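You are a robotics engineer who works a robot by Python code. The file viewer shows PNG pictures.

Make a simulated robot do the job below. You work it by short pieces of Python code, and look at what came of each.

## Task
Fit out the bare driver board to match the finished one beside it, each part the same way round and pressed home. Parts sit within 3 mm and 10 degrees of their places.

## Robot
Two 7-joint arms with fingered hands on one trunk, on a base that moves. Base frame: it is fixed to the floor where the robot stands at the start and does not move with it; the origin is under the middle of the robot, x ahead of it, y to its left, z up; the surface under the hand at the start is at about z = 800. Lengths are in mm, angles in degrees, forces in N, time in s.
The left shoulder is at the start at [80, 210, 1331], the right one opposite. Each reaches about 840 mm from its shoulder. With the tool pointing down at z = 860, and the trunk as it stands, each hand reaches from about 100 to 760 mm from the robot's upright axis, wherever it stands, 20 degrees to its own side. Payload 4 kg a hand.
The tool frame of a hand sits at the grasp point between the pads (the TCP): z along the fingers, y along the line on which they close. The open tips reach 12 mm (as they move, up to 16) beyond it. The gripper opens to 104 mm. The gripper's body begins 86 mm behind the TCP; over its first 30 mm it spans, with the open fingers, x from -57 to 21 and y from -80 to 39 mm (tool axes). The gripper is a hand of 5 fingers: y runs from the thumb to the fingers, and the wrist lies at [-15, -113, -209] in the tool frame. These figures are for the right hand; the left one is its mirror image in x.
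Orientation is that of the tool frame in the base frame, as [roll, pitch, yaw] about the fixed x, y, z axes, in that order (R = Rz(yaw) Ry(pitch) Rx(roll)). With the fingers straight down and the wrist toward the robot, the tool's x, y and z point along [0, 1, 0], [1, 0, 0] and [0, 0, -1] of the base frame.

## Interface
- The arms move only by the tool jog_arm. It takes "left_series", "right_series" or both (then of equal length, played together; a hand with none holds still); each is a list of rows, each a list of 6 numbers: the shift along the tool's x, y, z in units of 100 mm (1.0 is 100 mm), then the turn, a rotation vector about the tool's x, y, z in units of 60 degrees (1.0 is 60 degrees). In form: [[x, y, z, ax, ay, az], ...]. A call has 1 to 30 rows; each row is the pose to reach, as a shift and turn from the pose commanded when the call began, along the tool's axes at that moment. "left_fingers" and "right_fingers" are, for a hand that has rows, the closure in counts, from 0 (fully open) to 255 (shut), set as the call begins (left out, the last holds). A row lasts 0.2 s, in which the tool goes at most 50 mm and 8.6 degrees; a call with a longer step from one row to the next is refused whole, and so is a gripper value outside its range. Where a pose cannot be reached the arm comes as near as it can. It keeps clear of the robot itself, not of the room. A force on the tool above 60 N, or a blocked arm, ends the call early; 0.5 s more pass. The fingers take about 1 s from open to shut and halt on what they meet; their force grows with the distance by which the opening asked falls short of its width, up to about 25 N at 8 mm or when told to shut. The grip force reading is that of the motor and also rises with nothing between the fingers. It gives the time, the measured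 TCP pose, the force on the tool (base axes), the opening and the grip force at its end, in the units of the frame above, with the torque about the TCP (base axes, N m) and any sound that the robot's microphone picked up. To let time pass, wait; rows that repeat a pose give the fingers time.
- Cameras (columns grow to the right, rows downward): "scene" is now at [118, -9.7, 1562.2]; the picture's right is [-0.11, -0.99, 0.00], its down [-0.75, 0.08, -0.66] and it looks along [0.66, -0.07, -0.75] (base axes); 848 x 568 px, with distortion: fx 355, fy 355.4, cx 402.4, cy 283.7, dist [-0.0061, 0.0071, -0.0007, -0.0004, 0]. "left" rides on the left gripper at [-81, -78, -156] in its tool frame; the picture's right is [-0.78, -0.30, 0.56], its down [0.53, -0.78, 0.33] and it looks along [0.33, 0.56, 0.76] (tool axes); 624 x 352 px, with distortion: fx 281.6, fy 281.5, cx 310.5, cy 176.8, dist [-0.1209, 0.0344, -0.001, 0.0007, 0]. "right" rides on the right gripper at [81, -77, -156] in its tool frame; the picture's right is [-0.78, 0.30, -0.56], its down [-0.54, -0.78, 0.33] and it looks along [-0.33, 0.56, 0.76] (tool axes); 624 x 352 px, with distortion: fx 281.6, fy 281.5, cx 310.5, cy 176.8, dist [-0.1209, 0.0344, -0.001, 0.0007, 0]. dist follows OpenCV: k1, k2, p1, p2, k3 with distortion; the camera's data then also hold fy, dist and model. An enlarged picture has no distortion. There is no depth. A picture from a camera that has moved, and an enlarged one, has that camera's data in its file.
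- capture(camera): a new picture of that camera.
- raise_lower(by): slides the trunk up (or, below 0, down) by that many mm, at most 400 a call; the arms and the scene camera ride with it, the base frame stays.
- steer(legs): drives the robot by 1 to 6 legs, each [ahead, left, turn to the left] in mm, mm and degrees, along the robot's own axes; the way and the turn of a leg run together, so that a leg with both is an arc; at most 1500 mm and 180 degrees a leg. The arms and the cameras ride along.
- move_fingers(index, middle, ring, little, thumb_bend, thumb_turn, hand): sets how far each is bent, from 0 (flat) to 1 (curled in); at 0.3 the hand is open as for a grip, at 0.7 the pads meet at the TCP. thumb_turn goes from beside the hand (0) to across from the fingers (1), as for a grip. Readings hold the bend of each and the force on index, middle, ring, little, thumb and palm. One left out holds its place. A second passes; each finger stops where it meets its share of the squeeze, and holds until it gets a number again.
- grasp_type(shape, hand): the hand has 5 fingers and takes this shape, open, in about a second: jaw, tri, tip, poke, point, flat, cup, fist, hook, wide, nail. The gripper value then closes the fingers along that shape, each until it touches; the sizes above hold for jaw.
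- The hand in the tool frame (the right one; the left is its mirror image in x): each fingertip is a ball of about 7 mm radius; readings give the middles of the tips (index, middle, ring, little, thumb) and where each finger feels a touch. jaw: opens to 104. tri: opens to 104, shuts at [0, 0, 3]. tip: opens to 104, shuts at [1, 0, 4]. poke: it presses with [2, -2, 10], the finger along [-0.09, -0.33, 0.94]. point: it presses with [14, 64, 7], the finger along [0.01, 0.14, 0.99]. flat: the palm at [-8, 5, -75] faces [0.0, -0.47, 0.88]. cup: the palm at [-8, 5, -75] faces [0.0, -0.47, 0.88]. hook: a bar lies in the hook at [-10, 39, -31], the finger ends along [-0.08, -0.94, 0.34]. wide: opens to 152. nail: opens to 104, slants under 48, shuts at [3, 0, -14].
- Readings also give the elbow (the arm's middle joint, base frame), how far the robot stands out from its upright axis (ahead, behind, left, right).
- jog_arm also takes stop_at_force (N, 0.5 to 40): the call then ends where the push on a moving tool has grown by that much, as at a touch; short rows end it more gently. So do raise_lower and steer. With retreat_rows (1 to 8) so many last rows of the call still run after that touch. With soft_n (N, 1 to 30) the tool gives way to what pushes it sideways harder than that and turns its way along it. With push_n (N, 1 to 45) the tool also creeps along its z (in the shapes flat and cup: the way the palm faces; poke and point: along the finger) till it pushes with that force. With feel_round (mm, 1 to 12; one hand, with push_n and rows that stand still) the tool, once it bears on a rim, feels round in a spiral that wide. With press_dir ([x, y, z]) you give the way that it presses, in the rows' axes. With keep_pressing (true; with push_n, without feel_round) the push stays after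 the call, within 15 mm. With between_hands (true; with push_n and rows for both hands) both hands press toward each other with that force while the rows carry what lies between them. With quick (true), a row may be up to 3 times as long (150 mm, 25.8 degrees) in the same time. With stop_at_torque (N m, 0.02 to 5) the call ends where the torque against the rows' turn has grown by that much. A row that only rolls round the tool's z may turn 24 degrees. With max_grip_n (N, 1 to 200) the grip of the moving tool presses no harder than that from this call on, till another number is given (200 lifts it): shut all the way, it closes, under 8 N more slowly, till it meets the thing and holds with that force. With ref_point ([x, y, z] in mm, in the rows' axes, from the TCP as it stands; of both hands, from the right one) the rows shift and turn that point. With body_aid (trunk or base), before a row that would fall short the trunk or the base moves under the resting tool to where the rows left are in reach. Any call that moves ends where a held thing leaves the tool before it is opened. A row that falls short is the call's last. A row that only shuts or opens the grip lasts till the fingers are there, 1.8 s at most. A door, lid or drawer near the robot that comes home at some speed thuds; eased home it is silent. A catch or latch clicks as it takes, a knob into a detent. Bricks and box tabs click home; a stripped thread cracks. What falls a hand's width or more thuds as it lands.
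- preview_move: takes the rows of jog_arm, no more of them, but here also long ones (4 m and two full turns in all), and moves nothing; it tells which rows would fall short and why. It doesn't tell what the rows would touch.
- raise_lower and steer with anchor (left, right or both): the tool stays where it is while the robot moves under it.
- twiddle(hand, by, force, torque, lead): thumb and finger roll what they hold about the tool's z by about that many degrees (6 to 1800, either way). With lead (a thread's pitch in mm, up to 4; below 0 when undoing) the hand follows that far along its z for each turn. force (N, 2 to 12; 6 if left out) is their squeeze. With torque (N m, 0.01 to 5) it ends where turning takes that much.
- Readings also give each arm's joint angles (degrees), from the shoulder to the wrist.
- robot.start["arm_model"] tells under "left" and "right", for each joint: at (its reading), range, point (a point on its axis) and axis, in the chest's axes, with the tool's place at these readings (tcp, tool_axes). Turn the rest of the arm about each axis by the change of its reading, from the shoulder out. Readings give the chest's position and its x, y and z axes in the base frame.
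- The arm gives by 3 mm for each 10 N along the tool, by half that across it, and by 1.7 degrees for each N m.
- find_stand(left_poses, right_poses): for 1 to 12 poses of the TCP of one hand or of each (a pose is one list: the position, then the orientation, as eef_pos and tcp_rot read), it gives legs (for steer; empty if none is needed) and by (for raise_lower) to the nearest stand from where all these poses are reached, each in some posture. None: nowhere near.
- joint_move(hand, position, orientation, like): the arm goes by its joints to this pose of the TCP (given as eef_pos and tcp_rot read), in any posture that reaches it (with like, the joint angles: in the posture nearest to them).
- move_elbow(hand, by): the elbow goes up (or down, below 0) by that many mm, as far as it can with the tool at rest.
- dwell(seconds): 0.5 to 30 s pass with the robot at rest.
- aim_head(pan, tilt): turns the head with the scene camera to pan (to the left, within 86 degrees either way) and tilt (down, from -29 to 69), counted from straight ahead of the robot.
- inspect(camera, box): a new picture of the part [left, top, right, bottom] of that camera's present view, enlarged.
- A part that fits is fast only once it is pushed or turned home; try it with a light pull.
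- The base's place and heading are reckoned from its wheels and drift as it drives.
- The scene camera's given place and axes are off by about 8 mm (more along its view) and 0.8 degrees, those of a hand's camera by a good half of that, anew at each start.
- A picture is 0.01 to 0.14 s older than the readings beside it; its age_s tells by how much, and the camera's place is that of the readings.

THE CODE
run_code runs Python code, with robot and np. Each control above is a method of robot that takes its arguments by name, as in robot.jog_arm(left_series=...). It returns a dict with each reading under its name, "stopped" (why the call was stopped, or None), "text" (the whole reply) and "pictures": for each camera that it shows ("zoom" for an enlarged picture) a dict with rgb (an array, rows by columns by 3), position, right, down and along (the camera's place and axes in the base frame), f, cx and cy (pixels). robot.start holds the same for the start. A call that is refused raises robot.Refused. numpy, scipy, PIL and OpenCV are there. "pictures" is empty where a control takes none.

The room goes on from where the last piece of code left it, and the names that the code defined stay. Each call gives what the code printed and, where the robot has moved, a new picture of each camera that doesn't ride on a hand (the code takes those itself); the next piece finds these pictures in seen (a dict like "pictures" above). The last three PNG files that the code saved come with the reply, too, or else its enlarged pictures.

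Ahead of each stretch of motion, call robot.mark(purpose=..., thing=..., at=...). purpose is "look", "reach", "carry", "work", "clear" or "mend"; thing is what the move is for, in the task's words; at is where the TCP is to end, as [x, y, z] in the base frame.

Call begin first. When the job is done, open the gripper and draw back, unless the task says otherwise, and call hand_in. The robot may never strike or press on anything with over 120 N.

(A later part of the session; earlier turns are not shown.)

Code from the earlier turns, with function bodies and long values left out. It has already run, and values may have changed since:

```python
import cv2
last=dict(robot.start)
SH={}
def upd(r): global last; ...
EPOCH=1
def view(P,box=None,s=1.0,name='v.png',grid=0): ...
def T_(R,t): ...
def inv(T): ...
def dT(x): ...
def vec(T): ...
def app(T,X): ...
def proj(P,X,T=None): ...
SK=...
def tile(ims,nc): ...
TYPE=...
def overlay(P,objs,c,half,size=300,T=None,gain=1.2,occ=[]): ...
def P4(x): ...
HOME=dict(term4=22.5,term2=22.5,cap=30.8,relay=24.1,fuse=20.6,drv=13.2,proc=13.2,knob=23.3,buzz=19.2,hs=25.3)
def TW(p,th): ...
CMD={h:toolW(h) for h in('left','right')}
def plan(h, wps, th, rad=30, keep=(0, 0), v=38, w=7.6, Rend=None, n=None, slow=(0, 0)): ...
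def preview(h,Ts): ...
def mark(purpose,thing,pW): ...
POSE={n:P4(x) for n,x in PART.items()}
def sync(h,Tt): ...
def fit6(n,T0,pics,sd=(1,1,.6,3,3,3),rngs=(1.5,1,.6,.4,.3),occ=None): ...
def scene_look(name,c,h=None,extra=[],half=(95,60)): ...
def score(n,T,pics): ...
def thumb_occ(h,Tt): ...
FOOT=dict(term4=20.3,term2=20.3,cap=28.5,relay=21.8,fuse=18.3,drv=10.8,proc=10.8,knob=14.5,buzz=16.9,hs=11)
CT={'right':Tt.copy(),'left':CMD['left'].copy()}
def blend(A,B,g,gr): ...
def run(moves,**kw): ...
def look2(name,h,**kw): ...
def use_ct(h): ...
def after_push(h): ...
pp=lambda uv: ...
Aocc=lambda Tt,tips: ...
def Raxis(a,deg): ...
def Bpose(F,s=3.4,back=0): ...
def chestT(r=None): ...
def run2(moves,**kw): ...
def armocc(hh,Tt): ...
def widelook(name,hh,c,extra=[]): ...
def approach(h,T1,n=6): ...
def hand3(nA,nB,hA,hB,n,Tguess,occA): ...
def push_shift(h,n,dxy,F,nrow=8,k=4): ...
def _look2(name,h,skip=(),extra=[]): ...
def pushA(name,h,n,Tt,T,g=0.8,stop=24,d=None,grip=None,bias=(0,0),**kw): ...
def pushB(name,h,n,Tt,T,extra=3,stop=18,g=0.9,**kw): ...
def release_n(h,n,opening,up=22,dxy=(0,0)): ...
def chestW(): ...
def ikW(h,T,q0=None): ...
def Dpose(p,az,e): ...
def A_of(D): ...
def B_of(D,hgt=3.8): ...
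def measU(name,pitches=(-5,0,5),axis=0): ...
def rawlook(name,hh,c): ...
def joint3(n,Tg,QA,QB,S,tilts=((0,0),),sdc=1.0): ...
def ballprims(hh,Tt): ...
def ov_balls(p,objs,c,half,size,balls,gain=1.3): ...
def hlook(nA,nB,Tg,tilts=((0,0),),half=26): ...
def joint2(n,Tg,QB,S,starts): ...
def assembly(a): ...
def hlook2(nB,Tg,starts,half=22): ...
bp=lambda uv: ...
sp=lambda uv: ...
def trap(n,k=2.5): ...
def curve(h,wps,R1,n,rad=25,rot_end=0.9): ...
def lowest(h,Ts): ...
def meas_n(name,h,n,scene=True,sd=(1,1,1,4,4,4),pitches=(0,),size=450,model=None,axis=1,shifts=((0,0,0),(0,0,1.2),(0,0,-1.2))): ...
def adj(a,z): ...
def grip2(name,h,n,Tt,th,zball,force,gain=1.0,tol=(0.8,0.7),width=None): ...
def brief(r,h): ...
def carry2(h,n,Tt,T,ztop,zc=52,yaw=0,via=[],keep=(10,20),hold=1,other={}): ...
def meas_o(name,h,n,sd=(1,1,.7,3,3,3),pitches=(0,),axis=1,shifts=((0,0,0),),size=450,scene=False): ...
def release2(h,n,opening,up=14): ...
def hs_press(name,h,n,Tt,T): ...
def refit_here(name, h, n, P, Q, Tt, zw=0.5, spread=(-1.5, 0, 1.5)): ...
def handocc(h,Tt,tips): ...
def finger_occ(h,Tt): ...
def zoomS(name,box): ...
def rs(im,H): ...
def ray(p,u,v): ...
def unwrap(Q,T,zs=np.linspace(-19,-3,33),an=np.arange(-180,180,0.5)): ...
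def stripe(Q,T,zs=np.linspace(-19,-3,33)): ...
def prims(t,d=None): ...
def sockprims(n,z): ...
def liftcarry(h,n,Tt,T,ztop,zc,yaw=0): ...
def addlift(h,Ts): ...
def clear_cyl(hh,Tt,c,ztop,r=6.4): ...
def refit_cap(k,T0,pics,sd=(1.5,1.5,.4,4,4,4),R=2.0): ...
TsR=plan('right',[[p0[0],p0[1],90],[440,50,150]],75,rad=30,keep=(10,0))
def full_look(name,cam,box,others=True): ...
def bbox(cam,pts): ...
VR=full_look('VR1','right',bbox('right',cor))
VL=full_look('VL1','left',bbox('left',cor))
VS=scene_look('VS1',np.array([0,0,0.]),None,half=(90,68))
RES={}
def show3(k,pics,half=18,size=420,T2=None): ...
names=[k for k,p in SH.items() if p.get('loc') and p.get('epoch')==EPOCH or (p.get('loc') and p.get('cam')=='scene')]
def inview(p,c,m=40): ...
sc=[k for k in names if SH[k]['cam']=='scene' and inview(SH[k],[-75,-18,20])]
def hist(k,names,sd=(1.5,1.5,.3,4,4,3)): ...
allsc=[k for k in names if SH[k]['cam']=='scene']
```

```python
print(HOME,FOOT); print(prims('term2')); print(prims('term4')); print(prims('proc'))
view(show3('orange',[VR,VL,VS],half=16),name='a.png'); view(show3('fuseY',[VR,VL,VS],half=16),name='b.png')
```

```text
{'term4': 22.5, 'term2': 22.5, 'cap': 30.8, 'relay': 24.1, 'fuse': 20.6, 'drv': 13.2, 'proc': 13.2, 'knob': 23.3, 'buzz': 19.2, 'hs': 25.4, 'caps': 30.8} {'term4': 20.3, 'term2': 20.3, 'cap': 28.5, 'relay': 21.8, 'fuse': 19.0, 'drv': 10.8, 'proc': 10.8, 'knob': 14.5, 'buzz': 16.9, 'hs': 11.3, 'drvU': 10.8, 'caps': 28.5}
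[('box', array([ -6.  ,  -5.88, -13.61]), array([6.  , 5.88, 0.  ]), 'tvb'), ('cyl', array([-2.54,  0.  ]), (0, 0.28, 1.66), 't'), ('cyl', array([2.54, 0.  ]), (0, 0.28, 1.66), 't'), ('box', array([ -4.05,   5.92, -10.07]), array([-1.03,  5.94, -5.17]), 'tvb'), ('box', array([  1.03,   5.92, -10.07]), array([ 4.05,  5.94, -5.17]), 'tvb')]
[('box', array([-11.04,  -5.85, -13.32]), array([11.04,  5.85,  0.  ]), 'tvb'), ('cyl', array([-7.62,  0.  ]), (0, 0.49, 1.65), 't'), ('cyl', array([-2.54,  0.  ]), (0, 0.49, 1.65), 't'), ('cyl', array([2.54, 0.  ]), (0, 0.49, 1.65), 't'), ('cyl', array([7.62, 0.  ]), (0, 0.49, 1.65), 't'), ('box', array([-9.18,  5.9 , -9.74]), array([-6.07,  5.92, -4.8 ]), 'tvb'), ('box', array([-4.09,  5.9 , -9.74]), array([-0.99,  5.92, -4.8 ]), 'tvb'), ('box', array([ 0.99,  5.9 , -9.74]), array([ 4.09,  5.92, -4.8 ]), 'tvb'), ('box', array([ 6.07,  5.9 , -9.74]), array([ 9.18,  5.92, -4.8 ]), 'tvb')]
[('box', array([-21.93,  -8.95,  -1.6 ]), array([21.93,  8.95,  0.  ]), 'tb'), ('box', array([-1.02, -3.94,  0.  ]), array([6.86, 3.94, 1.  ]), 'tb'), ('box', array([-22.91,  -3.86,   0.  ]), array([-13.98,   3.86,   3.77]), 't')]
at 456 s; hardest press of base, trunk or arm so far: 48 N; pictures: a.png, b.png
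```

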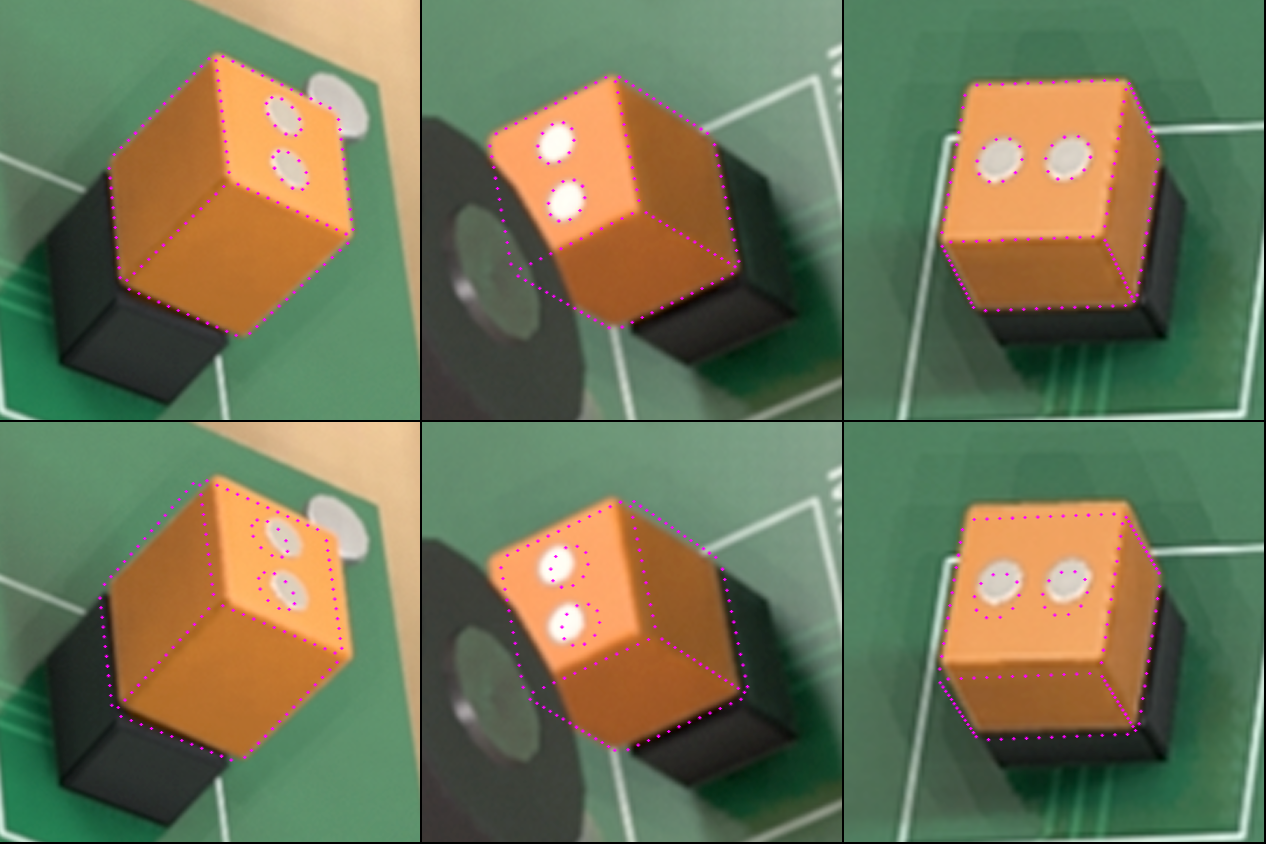

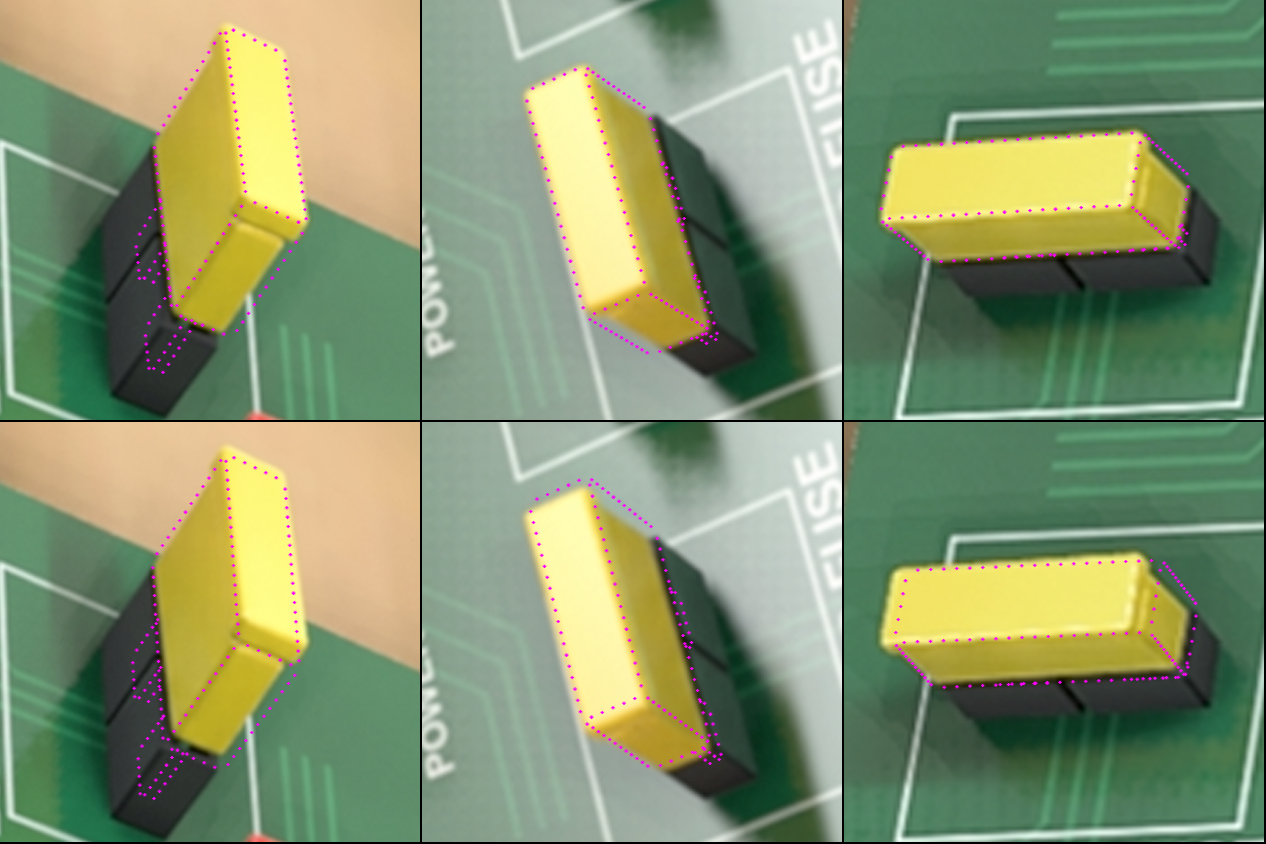

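```python
mark('mend','relay',[-72.5,-17.5,41])
upd(robot.grasp_type(shape='poke',hand='left')); print(last['left_fingertips'])
BALL=np.array(last['left_fingertips'][0],float)
POSE['relay']=RES['relay'].copy(); POSE['proc']=RES['proc'].copy(); POSE['orange']=RES['orange'].copy(); POSE['fuseY']=RES['fuseY'].copy()
def poke_pose(p,th=-85):
    T=TW([0,0,0],th); T[:3,3]=np.array(p,float)-T[:3,:3]@BALL; return T
use_ct('left'); G=poke_pose([-72.3,-17.8,25+7+5]); p1=G[:3,3]
TsL=plan('left',[[p1[0],p1[1],p1[2]+40],p1],-85,rad=25,keep=(0,15),slow=(0,6),n=13); print(preview('left',TsL)[:300],lowest('left',TsL)); print(np.array([t[:3,3] for t in TsL]).round(0))
```

```text
[[-2.7, 5.3, 3.5], [8.9, -4.0, -45.6], [24.3, -7.4, -52.0], [38.9, -9.6, -54.8], [-11.1, 0.2, -38.6]]
every row is in reach
left fingertips at the last pose, as now bent (base frame): [[624.0, 184.0, 848.0], [635.0, 193.0, 898.0], [651.0, 196.0, 904.0], [665.0, 198.0, 907.0], [615.0, 189.0, 890.0]] wrist 249 cam 196 base 127
[[-187.   -0.  148.]
 [-178.   -2.  142.]
 [-163.   -4.  133.]
 [-148.   -6.  124.]
 [-132.   -8.  114.]
 [-117.  -10.  105.]
 [-101.  -12.   95.]
 [ -87.  -14.   84.]
 [ -79.  -15.   67.]
 [ -78.  -16.   49.]
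 [ -78.  -16.   44.]
 [ -78.  -16.   41.]
 [ -78.  -16.   40.]]
at 457 s; hardest press of base, trunk or arm so far: 48 N; pictures: scene
```

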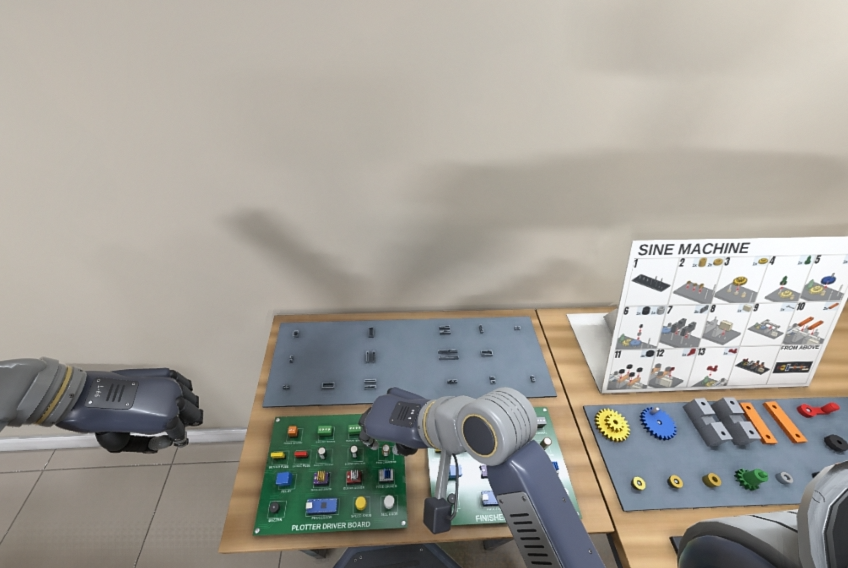

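```python
r=run2({'left':(TsL+[TsL[-1]],None),'right':(TsR,0)})
h='left'; n='relay'; print(last['left_fingertips'])
P,Q,Tt=look2('L87',h); S=scene_look('SL87',np.array([-30,-10,0.]),h)
b=app(Tt,last['left_fingertips'][0]); print('ball',b)
def ballov(p,c,b,half=22,size=520,k='relay',T=None):
    im=overlay(p,[((POSE[k] if T is None else T),prims(TYPE[k]))],c,half,size=size,gain=1.2); uv=proj(p,c); d=app(inv(p['T']),c)[2]; s=size/(2*half*p['f']/d); q=(proj(p,b)-uv)*s+size/2; rr=6.5*p['f']/app(inv(p['T']),b)[2]*s
    cv2.circle(im,(int(q[0]),int(q[1])),int(rr),(255,255,0),1,cv2.LINE_AA); return im
view(tile([ballov(p,np.array([-75,-18,26.]),b) for p in(Q,S)],2))
```

```text
l t 463.3 W [-78.1 -14.8  40.5] F [0.1, 1.1, -0.1] w 0.2 ff 0.1 0.1 0.0 elb z 200 
r t 463.3 W [442.1  48.8 149.3] F [0.2, -0.6, 0.7] w 102.6 ff 0.1 0.0 0.0 elb z 232 
[[-1.9, 0.8, 2.2], [8.6, -3.2, -47.3], [24.8, -6.8, -54.7], [37.9, -8.1, -60.7], [-5.9, -2.4, -41.3]]
  tool [-77.8 -15.   40. ] th -85.2 vs CT [ 0.   0.6 -0.5] [-0.1  -0.06 -0.2 ]
ball [-76.84 -16.81  37.85]
at 463 s; hardest press of base, trunk or arm so far: 48 N; pictures: scene, v.png
```

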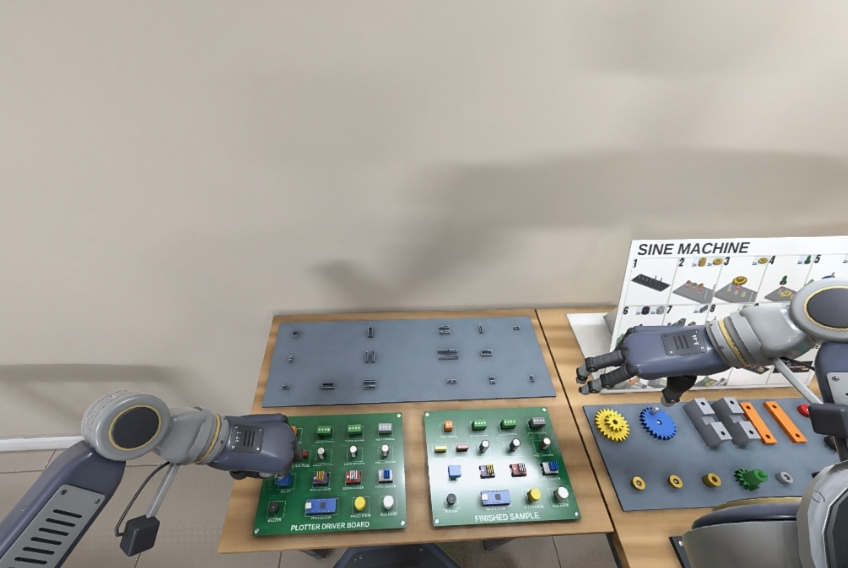

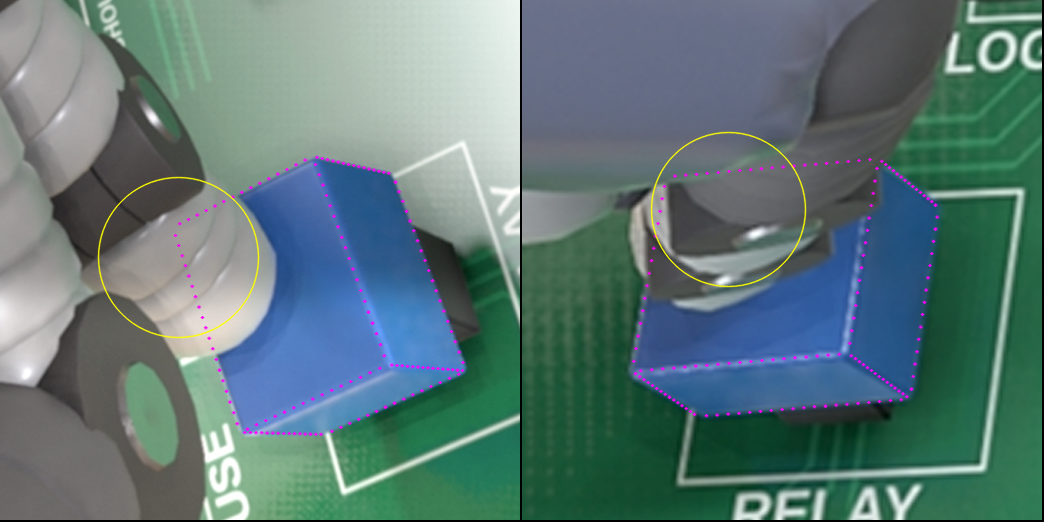

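```python
BALL=np.array([-2.6,0.3,3.6]); sync(h,Tt); CT[h]=Tt.copy(); b=app(Tt,BALL); print(b)
def ballrows(pts): return [T_(CMD[h][:3,:3],np.array(p,float)-CMD[h][:3,:3]@BALL) for p in pts]
Ts=ballrows([[-75.5,-17.7,35.8],[-73,-17.8,34.3],[-72.3,-17.8,32.5],[-72.0,-17.9,31],[-71.2,-18.2,29.5],[-70.2,-18.6,28],[-69.3,-19,26.5],[-69,-19.1,25.5],[-69,-19.1,25.5]])
mark('mend','relay',Ts[-1][:3,3]); r=run({h:(Ts,None)},stop_at_force=16); print(r['text'][:200]); print(last['left_fingertips'][0])
if r['stopped']: after_push(h)
def meas_placed(name,h,k,sd=(2,1.5,1,4,6,3),half=22):
    P,Q,Tt=look2(name,h,skip=[k]); S=scene_look('S'+name,np.array([-30,-10,0.]),h); b=app(Tt,last[h+'_fingertips'][0]); d=Tt[:3,:3]@np.array([-0.09,0.33,-0.94])
    oc=[(np.eye(4),[('sph',b+d*s,8+s*0.05) for s in np.arange(-1,50,4)])]
    Q['occ']=oc+thumb_occ(h,Tt); S['occ']=oc+[(np.eye(4),[('sph',app(Tt,[15,10,-70]),36)])]
    T0=P4([*SK[k],HOME[TYPE[k]],0]); o=[]
    for Ti in(T0,POSE[k],blend(T0,POSE[k],.5,.5)):
        Tk,x,info=fit6(k,Ti,[Q,S],sd=sd,rngs=(1.3,.8,.5,.3)); o.append((score(k,Tk,[Q,S]),Tk))
    o.sort(key=lambda a:-a[0][0])
    for s,Tk in o: print('  ',k,vec(inv(T0)@Tk).round(1),np.round(s))
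    Tk=o[0][1]; POSE[k]=Tk; print('  ball',b.round(1)); view(tile([ballov(p,Tk[:3,3],b,half=half,k=k) for p in(Q,S)],2)); return Tt,Tk
Tt,Tk=meas_placed('L88',h,'relay')
```

```text
[-77.28 -17.56  36.45]
l t 465.3 W [-67.3 -15.4  33.7] F [0.5, -0.8, 9.3] w 0.2 ff 9.4 0.0 0.0 elb z 209 
time: 465.3
left_eef_pos: [623.5, 178.1, 845.7]
left_tcp_rot: [179.5, 0.0, -0.1]
left_force: [0.5, -0.8, 9.3]
left_wrist_torque: [-0.02, 0.03, 0.07]
left_gripper_width: 0.2
left_gripper_force: 0.1
lef
[-1.9, 0.8, 2.2]
  tool [-68.  -16.   33.7] th -85.2 vs CT [1.6 0.6 4.6] [ 0.11 -0.32 -0.02]
   relay [ 1.7  0.  -0.3 -1.6  2.2 -3. ] [ 93. 214.]
   relay [-2.6  0.3 -0.4 -1.8 -7.6 -4.3] [ 69. 214.]
   relay [-1.3  0.1  0.3 -2.  -8.7 -5.6] [ 66. 212.]
  ball [-67.  -17.8  31.5]
at 465 s; hardest press of base, trunk or arm so far: 48 N; pictures: scene, v.png
```

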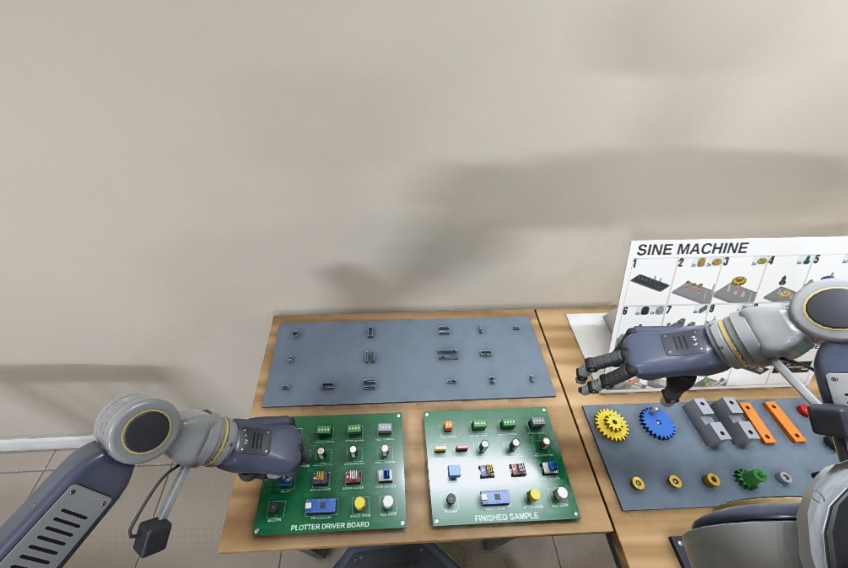

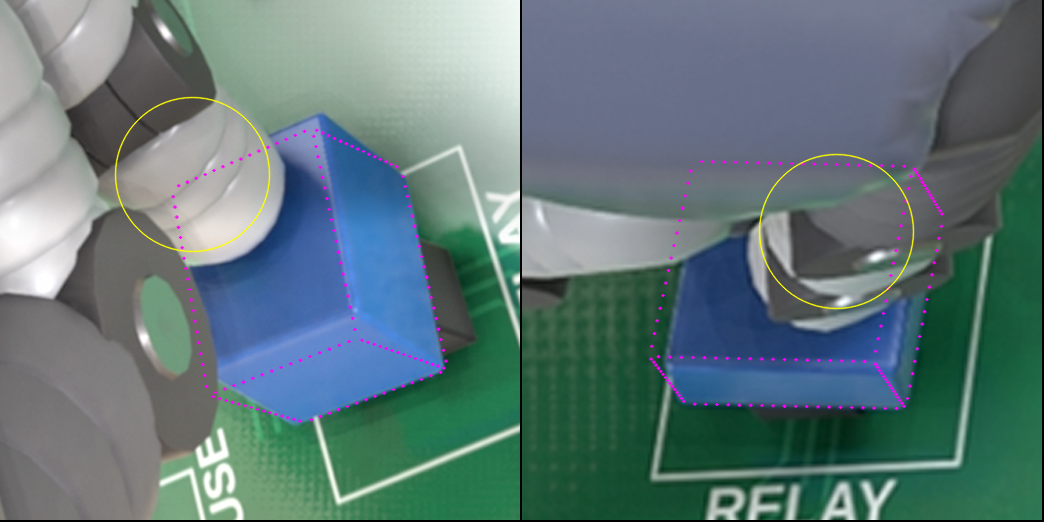

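```python
def meas_placed(name,h,k,sd=(2,1.5,1,4,6,3),half=22,leans=(-8,-4,0,4,8,11),piv=20):
    P,Q,Tt=look2(name,h,skip=[k]); S=scene_look('S'+name,np.array([-30,-10,0.]),h); b=app(Tt,np.array(last[h+'_fingertips'][0])+[-0.7,-0.5,1.3]); d=Tt[:3,:3]@np.array([-0.09,0.33,-0.94])
    oc=[(np.eye(4),[('sph',b+d*s,7.5+s*0.06) for s in np.arange(0,50,4)])]
    Q['occ']=oc+thumb_occ(h,Tt); S['occ']=oc+[(np.eye(4),[('sph',app(Tt,[15,10,-70]),36)])]
    T0=P4([*SK[k],HOME[TYPE[k]],0]); o=[]
    for a in leans:
        for dz in(-0.5,0.5):
            Tk,x,info=fit6(k,T0@dT(np.array([piv*np.radians(a),0,dz,0,a,0.])),[Q,S],sd=sd,rngs=(1.3,.8,.5,.3)); o.append((score(k,Tk,[Q,S]),Tk))
    o.sort(key=lambda a:-a[0][0])
    for s,Tk in o[:3]: print('  ',k,vec(inv(T0)@Tk).round(1),np.round(s))
    Tk=o[0][1]; POSE[k]=Tk; print('  ball',b.round(1)); view(tile([ballov(p,Tk[:3,3],b,half=half,k=k) for p in(Q,S)],2)); return Tt,Tk
Tt,Tk=meas_placed('L88',h,'relay'); print(app(Tk,[0,0,-21.8]))
```

```text
tool [-68.  -16.   33.7] th -85.2 vs CT [1.6 0.5 4.6] [ 0.12 -0.32 -0.01]
   relay [ 3.1 -0.4 -0.2 -0.1  9.5 -2.2] [123. 214.]
   relay [ 3.1 -0.3 -0.4 -0.2  9.5 -2.3] [123. 214.]
   relay [ 3.1 -0.4 -0.3 -0.2  9.5 -2.3] [123. 213.]
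  ball [-67.4 -18.5  30.2]
[-75.52 -18.37   2.38]
at 465 s; hardest press of base, trunk or arm so far: 48 N; pictures: v.png
```

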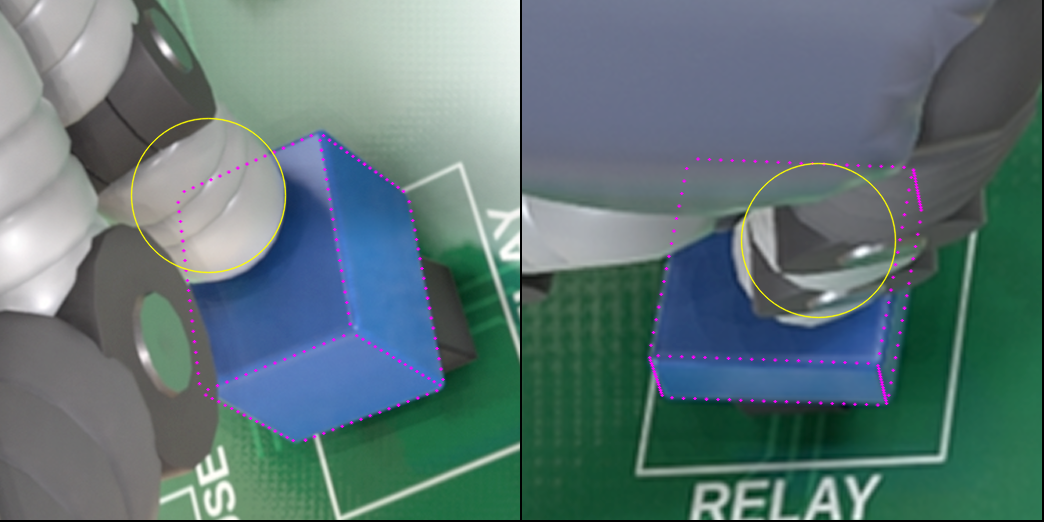

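```python
def shift_rows(h,d,k=4,hold=1):
    T0=CMD[h].copy(); return [T_(T0[:3,:3],T0[:3,3]+np.array(d,float)*(i+1)/k) for i in range(k)]+[T_(T0[:3,:3],T0[:3,3]+np.array(d,float))]*hold
Ts=shift_rows(h,[-4.0,0.2,0]); mark('mend','relay',Ts[-1][:3,3]); r=run({h:(Ts,None)},stop_at_force=12)
if r['stopped']: after_push(h)
Tt,Tk=meas_placed('L89',h,'relay'); print(app(Tk,[0,0,-21.8]))
```

```text
l t 466.8 W [-71.  -15.8  33.5] F [0.2, -3.5, 10.1] w 0.2 ff 10.7 0.0 0.0 elb z 210 
  tool [-70.9 -16.6  34.4] th -85.2 vs CT [ 2.7 -0.3  5.3] [ 0.12 -0.52 -0.03]
   relay [ 3.3 -0.4 -0.2 -0.  10.  -1.4] [126. 206.]
   relay [ 3.3 -0.3 -0.2 -0.  10.  -1.4] [126. 206.]
   relay [ 3.3 -0.3 -0.3 -0.2 10.1 -1.5] [126. 205.]
  ball [-67.6 -19.7  28.8]
[-75.53 -18.32   2.44]
at 467 s; hardest press of base, trunk or arm so far: 48 N; pictures: scene, v.png
```

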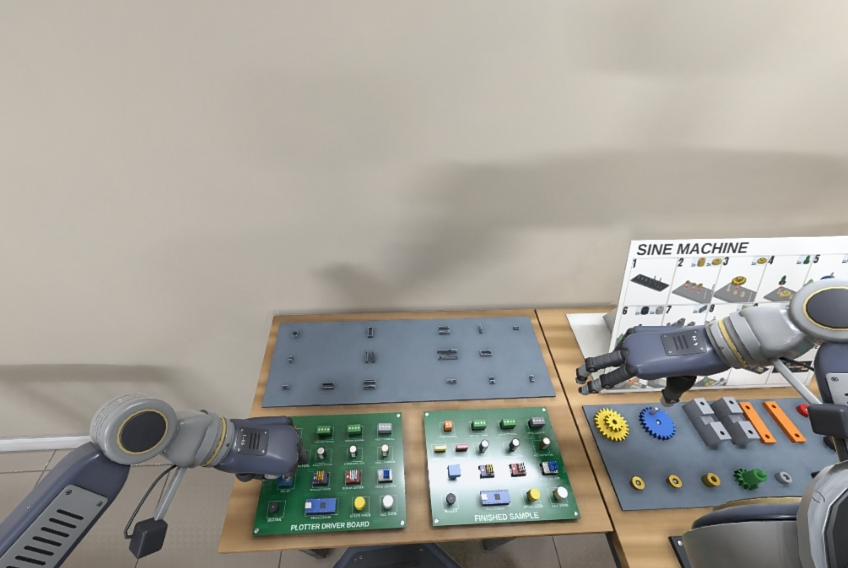

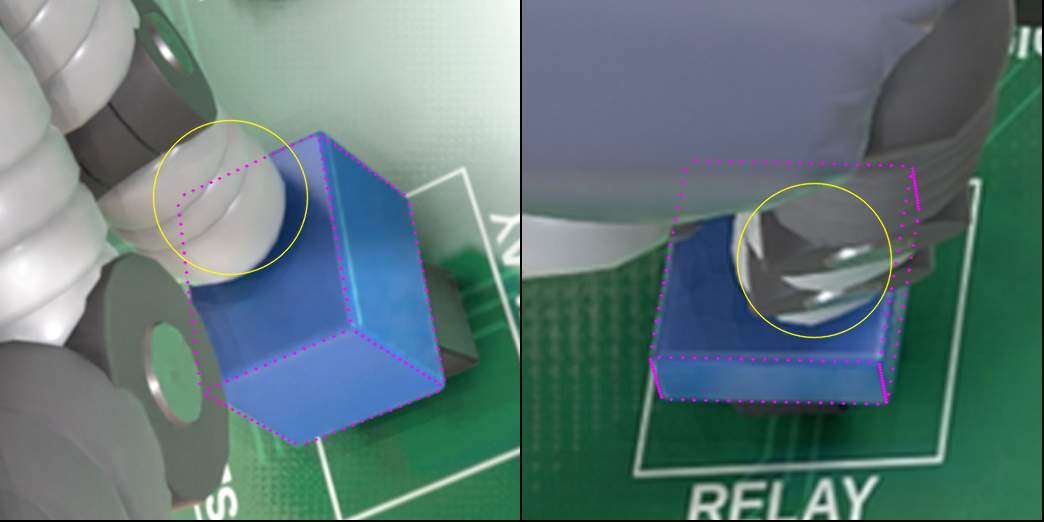

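```python
print(app(CMD[h],BALL))
Ts=ballrows([[-72,-18.8,27],[-71,-18.6,28.6],[-70.6,-18.4,29.8],[-70.6,-18.3,30.6],[-70.6,-18.3,32.5],[-72,-18.3,34],[-75.2,-18.3,34],[-75.2,-18.3,34]])
mark('mend','relay',Ts[-1][:3,3]); r=run({h:(Ts,None)})
Tt,Tk=meas_placed('L90',h,'relay'); print(app(Tk,[0,0,-21.8]),app(Tt,BALL),last['left_fingertips'][0])
```

```text
[-73.  -18.9  25.5]
l t 468.6 W [-75.4 -14.8  37.1] F [-0.3, -1.0, 0.4] w 0.2 ff 0.0 0.0 0.0 elb z 214 
  tool [-76.4 -14.8  37.8] th -85.2 vs CT [-0.6  0.9  0.2] [ 0.04  0.06 -0.05]
   relay [ 0.  -0.4 -0.2  0.6  0.4 -1.1] [167. 238.]
   relay [ 0.  -0.4 -0.2  0.6  0.3 -1.1] [167. 237.]
   relay [ 0.  -0.4 -0.2  0.6  0.4 -1.1] [166. 237.]
  ball [-78.  -18.5  32.9]
[-75.13 -18.2    2.06] [-75.85 -17.37  34.21] [-2.8, -1.4, 3.6]
at 469 s; hardest press of base, trunk or arm so far: 48 N; pictures: scene, v.png
```

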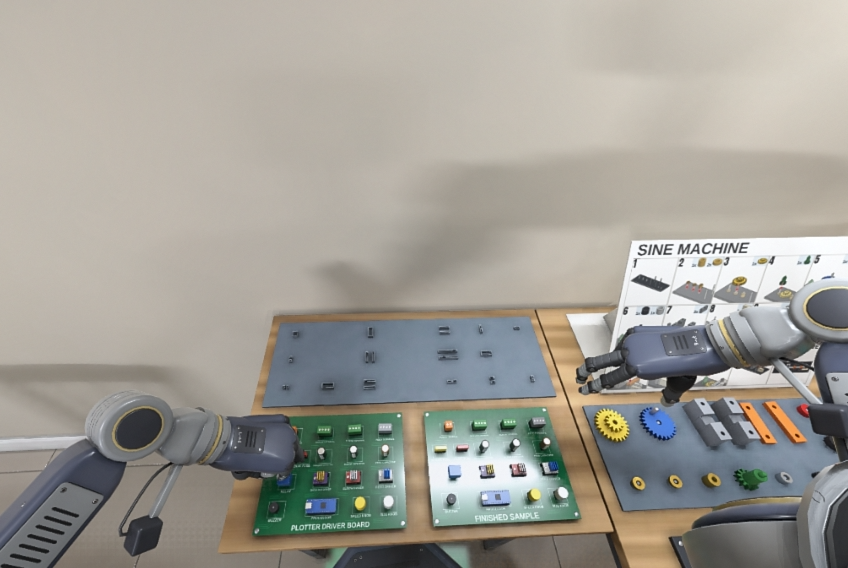

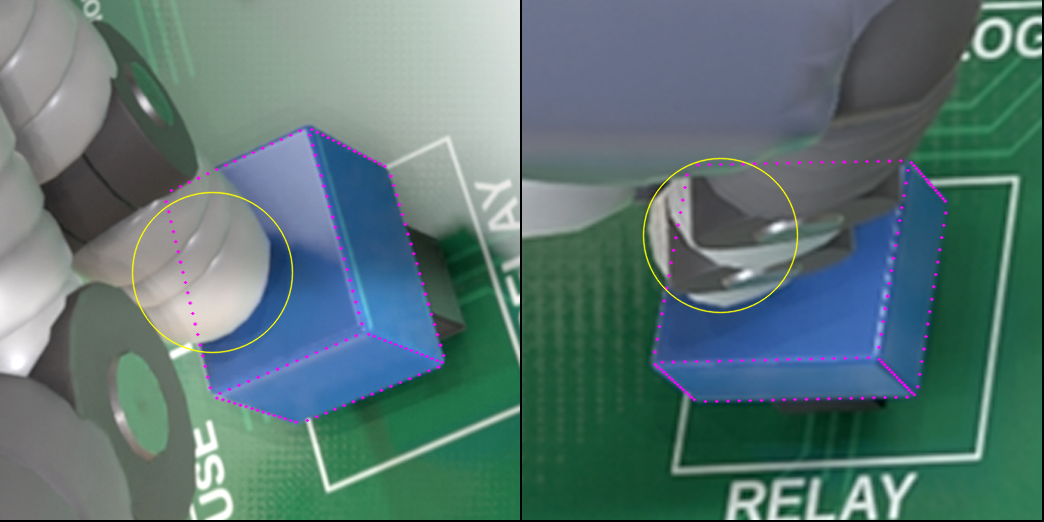

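```python
sync(h,Tt); CT[h]=Tt.copy()
Ts=ballrows([[-74.6,-17.9,33],[-74.2,-18.2,31.2],[-74.2,-18.3,29.5],[-74.2,-18.5,27.5],[-74.2,-18.8,25.5],[-74.2,-19.1,23.5],[-74.2,-19.1,23.5]])
mark('mend','relay',Ts[-1][:3,3]); r=run({h:(Ts,None)},stop_at_force=18)
if r['stopped']: after_push(h)
Tt,Tk=meas_placed('L91',h,'relay'); print(app(Tk,[0,0,-21.8]),app(Tt,BALL),last['left_fingertips'][0])
```

```text
l t 470.5 W [-71.  -14.9  34. ] F [2.1, -1.6, 15.4] w 0.2 ff 15.8 0.0 0.1 elb z 212 
  tool [-71.6 -16.   34. ] th -85.1 vs CT [3.1 0.5 6.9] [ 0.22 -0.47  0.12]
   relay [ 2.2 -0.9 -0.3  1.9  7.  -1.5] [140. 217.]
   relay [ 2.2 -0.9 -0.2  1.9  7.  -1.5] [140. 217.]
   relay [ 2.2 -0.9 -0.3  1.9  7.1 -1.5] [140. 217.]
  ball [-74.  -20.1  30.6]
[-75.46 -18.17   2.21] [-71.03 -18.57  30.39] [-3.2, -2.3, 2.1]
at 471 s; hardest press of base, trunk or arm so far: 48 N; pictures: scene, v.png
```

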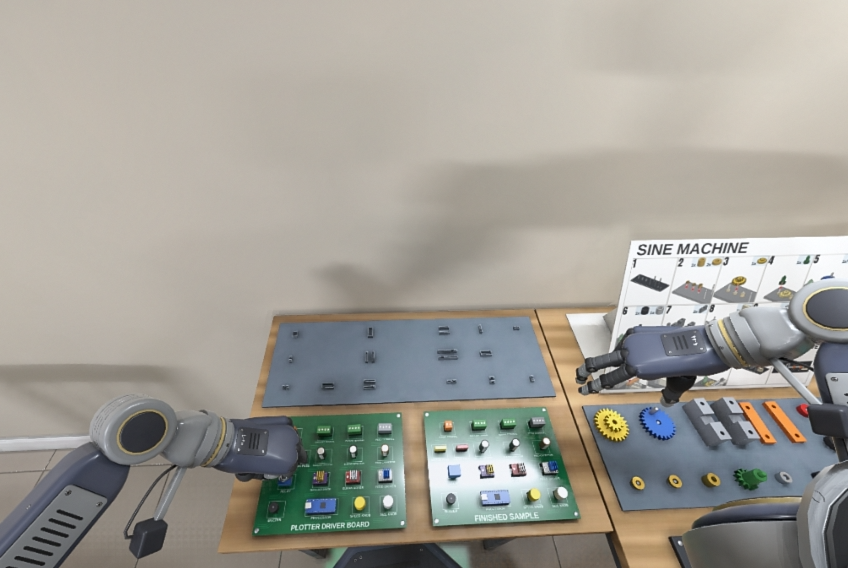

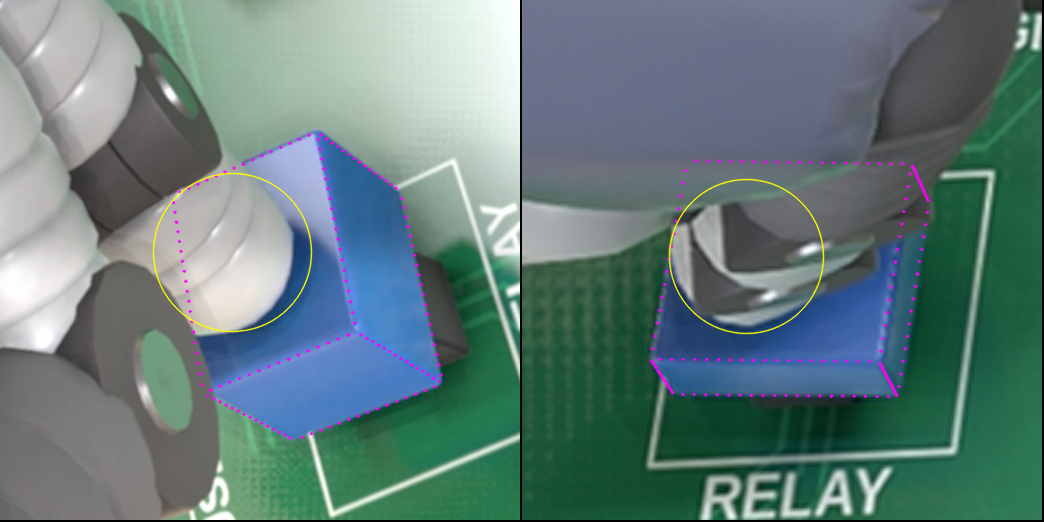

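```python
Ts=shift_rows(h,[-2.3,0.7,0],k=3); mark('mend','relay',Ts[-1][:3,3]); r=run({h:(Ts,None)},stop_at_force=10)
if r['stopped']: after_push(h)
Tt,Tk=meas_placed('L92',h,'relay'); print(app(Tk,[0,0,-21.8]),app(Tt,BALL),last['left_fingertips'][0])
```

```text
l t 471.5 W [-74.4 -14.7  35. ] F [-0.1, -0.6, 15.7] w 0.2 ff 15.3 0.0 0.0 elb z 213 
  tool [-74.  -16.3  34.1] th -85.1 vs CT [ 3.  -0.4  7. ] [ 0.16 -0.48  0.1 ]
   relay [ 2.3 -0.8 -0.3  1.6  7.  -1.4] [149. 221.]
   relay [ 2.2 -0.8 -0.2  1.6  7.  -1.4] [149. 221.]
   relay [ 2.3 -0.8 -0.2  1.6  7.  -1.3] [148. 221.]
  ball [-73.3 -19.1  30.2]
[-75.39 -18.19   2.2 ] [-73.44 -18.83  30.5 ] [-2.2, 0.9, 2.6]
at 472 s; hardest press of base, trunk or arm so far: 48 N; pictures: scene, v.png
```

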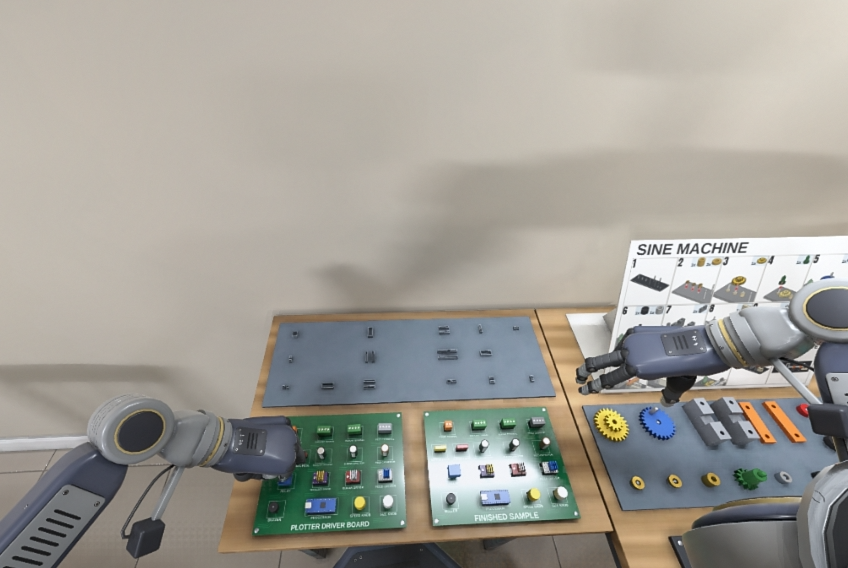

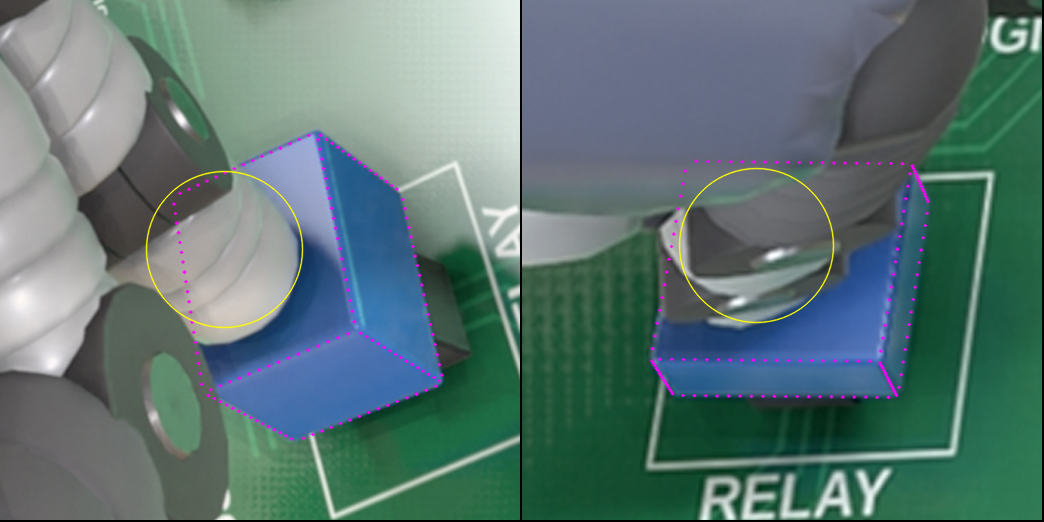

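```python
b=app(CMD[h],BALL); print(b)
Ts=ballrows([[b[0],b[1]+0.1,25.5],[b[0]+0.2,b[1]+0.2,27.5],[b[0]+0.5,b[1]+0.3,29.2],[b[0]+0.7,b[1]+0.3,30.4],[b[0]+0.7,b[1]+0.3,33],[b[0]+2,b[1]-1,39],[-64,-28,42],[-48,-43,41],[-37,-53,37],[-34,-56,31],[-34,-56,29],[-34,-56,29]])
print(preview(h,Ts)[:22]); mark('mend','relay and processor',Ts[-1][:3,3]); r=run({h:(Ts,None)})
Tt,Tk=meas_placed('L93',h,'proc',sd=(1,1,1,3,3,2),half=30,leans=(0,3),piv=8); print(app(Tt,BALL),last['left_fingertips'][0])
Q=SH['L93']; S=SH['SL93']
for p in(Q,S): p['occ']=[]
for a in(-7,0,7):
    T0=P4([*SK['relay'],HOME['relay'],0]); Tr,x,info=fit6('relay',T0@dT(np.array([20*np.radians(a),0,0,0,a,0.])),[Q,S],sd=(2,1.5,1,4,6,3),rngs=(1.3,.8,.5,.3)); print('relay',vec(inv(T0)@Tr).round(1),np.round(score('relay',Tr,[Q,S])))
```

```text
[-76.5 -18.4  23.5]
every row is in reach

l t 474.2 W [-34.5 -52.8  32.5] F [-0.1, 0.2, 0.6] w 0.2 ff 0.0 0.0 0.0 elb z 234 
  tool [-34.3 -53.9  32.3] th -85.2 vs CT [ 0.3 -0.5 -0.3] [-0.06 -0.04  0.06]
   proc [ 0.5 -0.2  0.7 -0.6  4.   0.3] [249. 361.]
   proc [ 0.5 -0.2  0.7 -0.6  3.8  0.3] [248. 363.]
   proc [ 0.5 -0.2  0.7 -0.7  3.7  0.2] [247. 363.]
  ball [-34.1 -57.4  27.8]
[-33.73 -56.49  28.69] [-2.8, 0.4, 3.2]
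relay [-0.7 -0.1 -0.3 -1.5 -6.2 -3.7] [ 48. 264.]
relay [-0.3  0.4 -0.9 -0.5 -3.7 -3.1] [ 51. 294.]
relay [ 2.2  0.9 -2.1  0.7  6.6 -0.2] [ 89. 294.]
at 474 s; hardest press of base, trunk or arm so far: 48 N; pictures: scene, v.png
```

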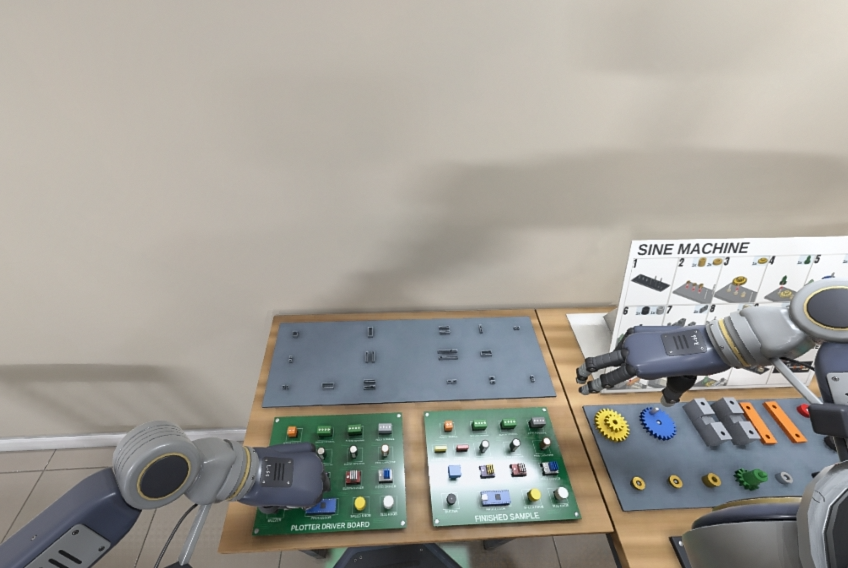

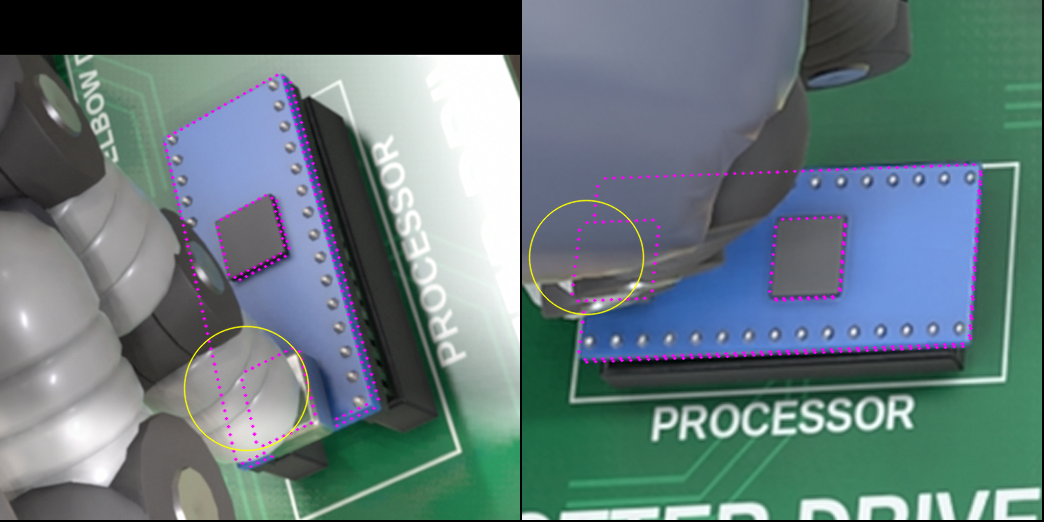

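```python
sync(h,Tt); CT[h]=Tt.copy()
Ts=ballrows([[-33.2,-56.2,27.5],[-32.8,-56.0,25.6],[-33,-56.0,23.5],[-33.4,-56.1,21.3],[-33.8,-56.2,19],[-34.2,-56.3,17],[-34.5,-56.4,15.2],[-34.5,-56.4,15.2]])
mark('mend','processor',Ts[-1][:3,3]); r=run({h:(Ts,None)},stop_at_force=20)
if r['stopped']: after_push(h)
Tt,Tk=meas_placed('L94',h,'proc',sd=(1,1,1,3,3,2),half=30,leans=(-2,0,3),piv=8); print(app(Tt,BALL),last['left_fingertips'][0])
```

```text
l t 476.1 W [-31.5 -51.6  25. ] F [0.7, 1.1, 17.3] w 0.2 ff 17.6 0.1 0.0 elb z 246 
  tool [-31.9 -53.3  26.7] th -85.2 vs CT [3.2 0.6 7.9] [ 0.12 -0.47  0.04]
   proc [-0.6 -0.3  1.   0.6 -1.9  0.6] [222. 343.]
   proc [-0.6 -0.3  1.1  0.6 -1.6  0.7] [221. 343.]
   proc [-0.6 -0.3  0.8 -0.9 -2.8  0.4] [217. 346.]
  ball [-33.9 -58.2  23.5]
[-31.3  -55.83  23.1 ] [-4.0, -2.0, 1.9]
at 476 s; hardest press of base, trunk or arm so far: 48 N; pictures: scene, v.png
```

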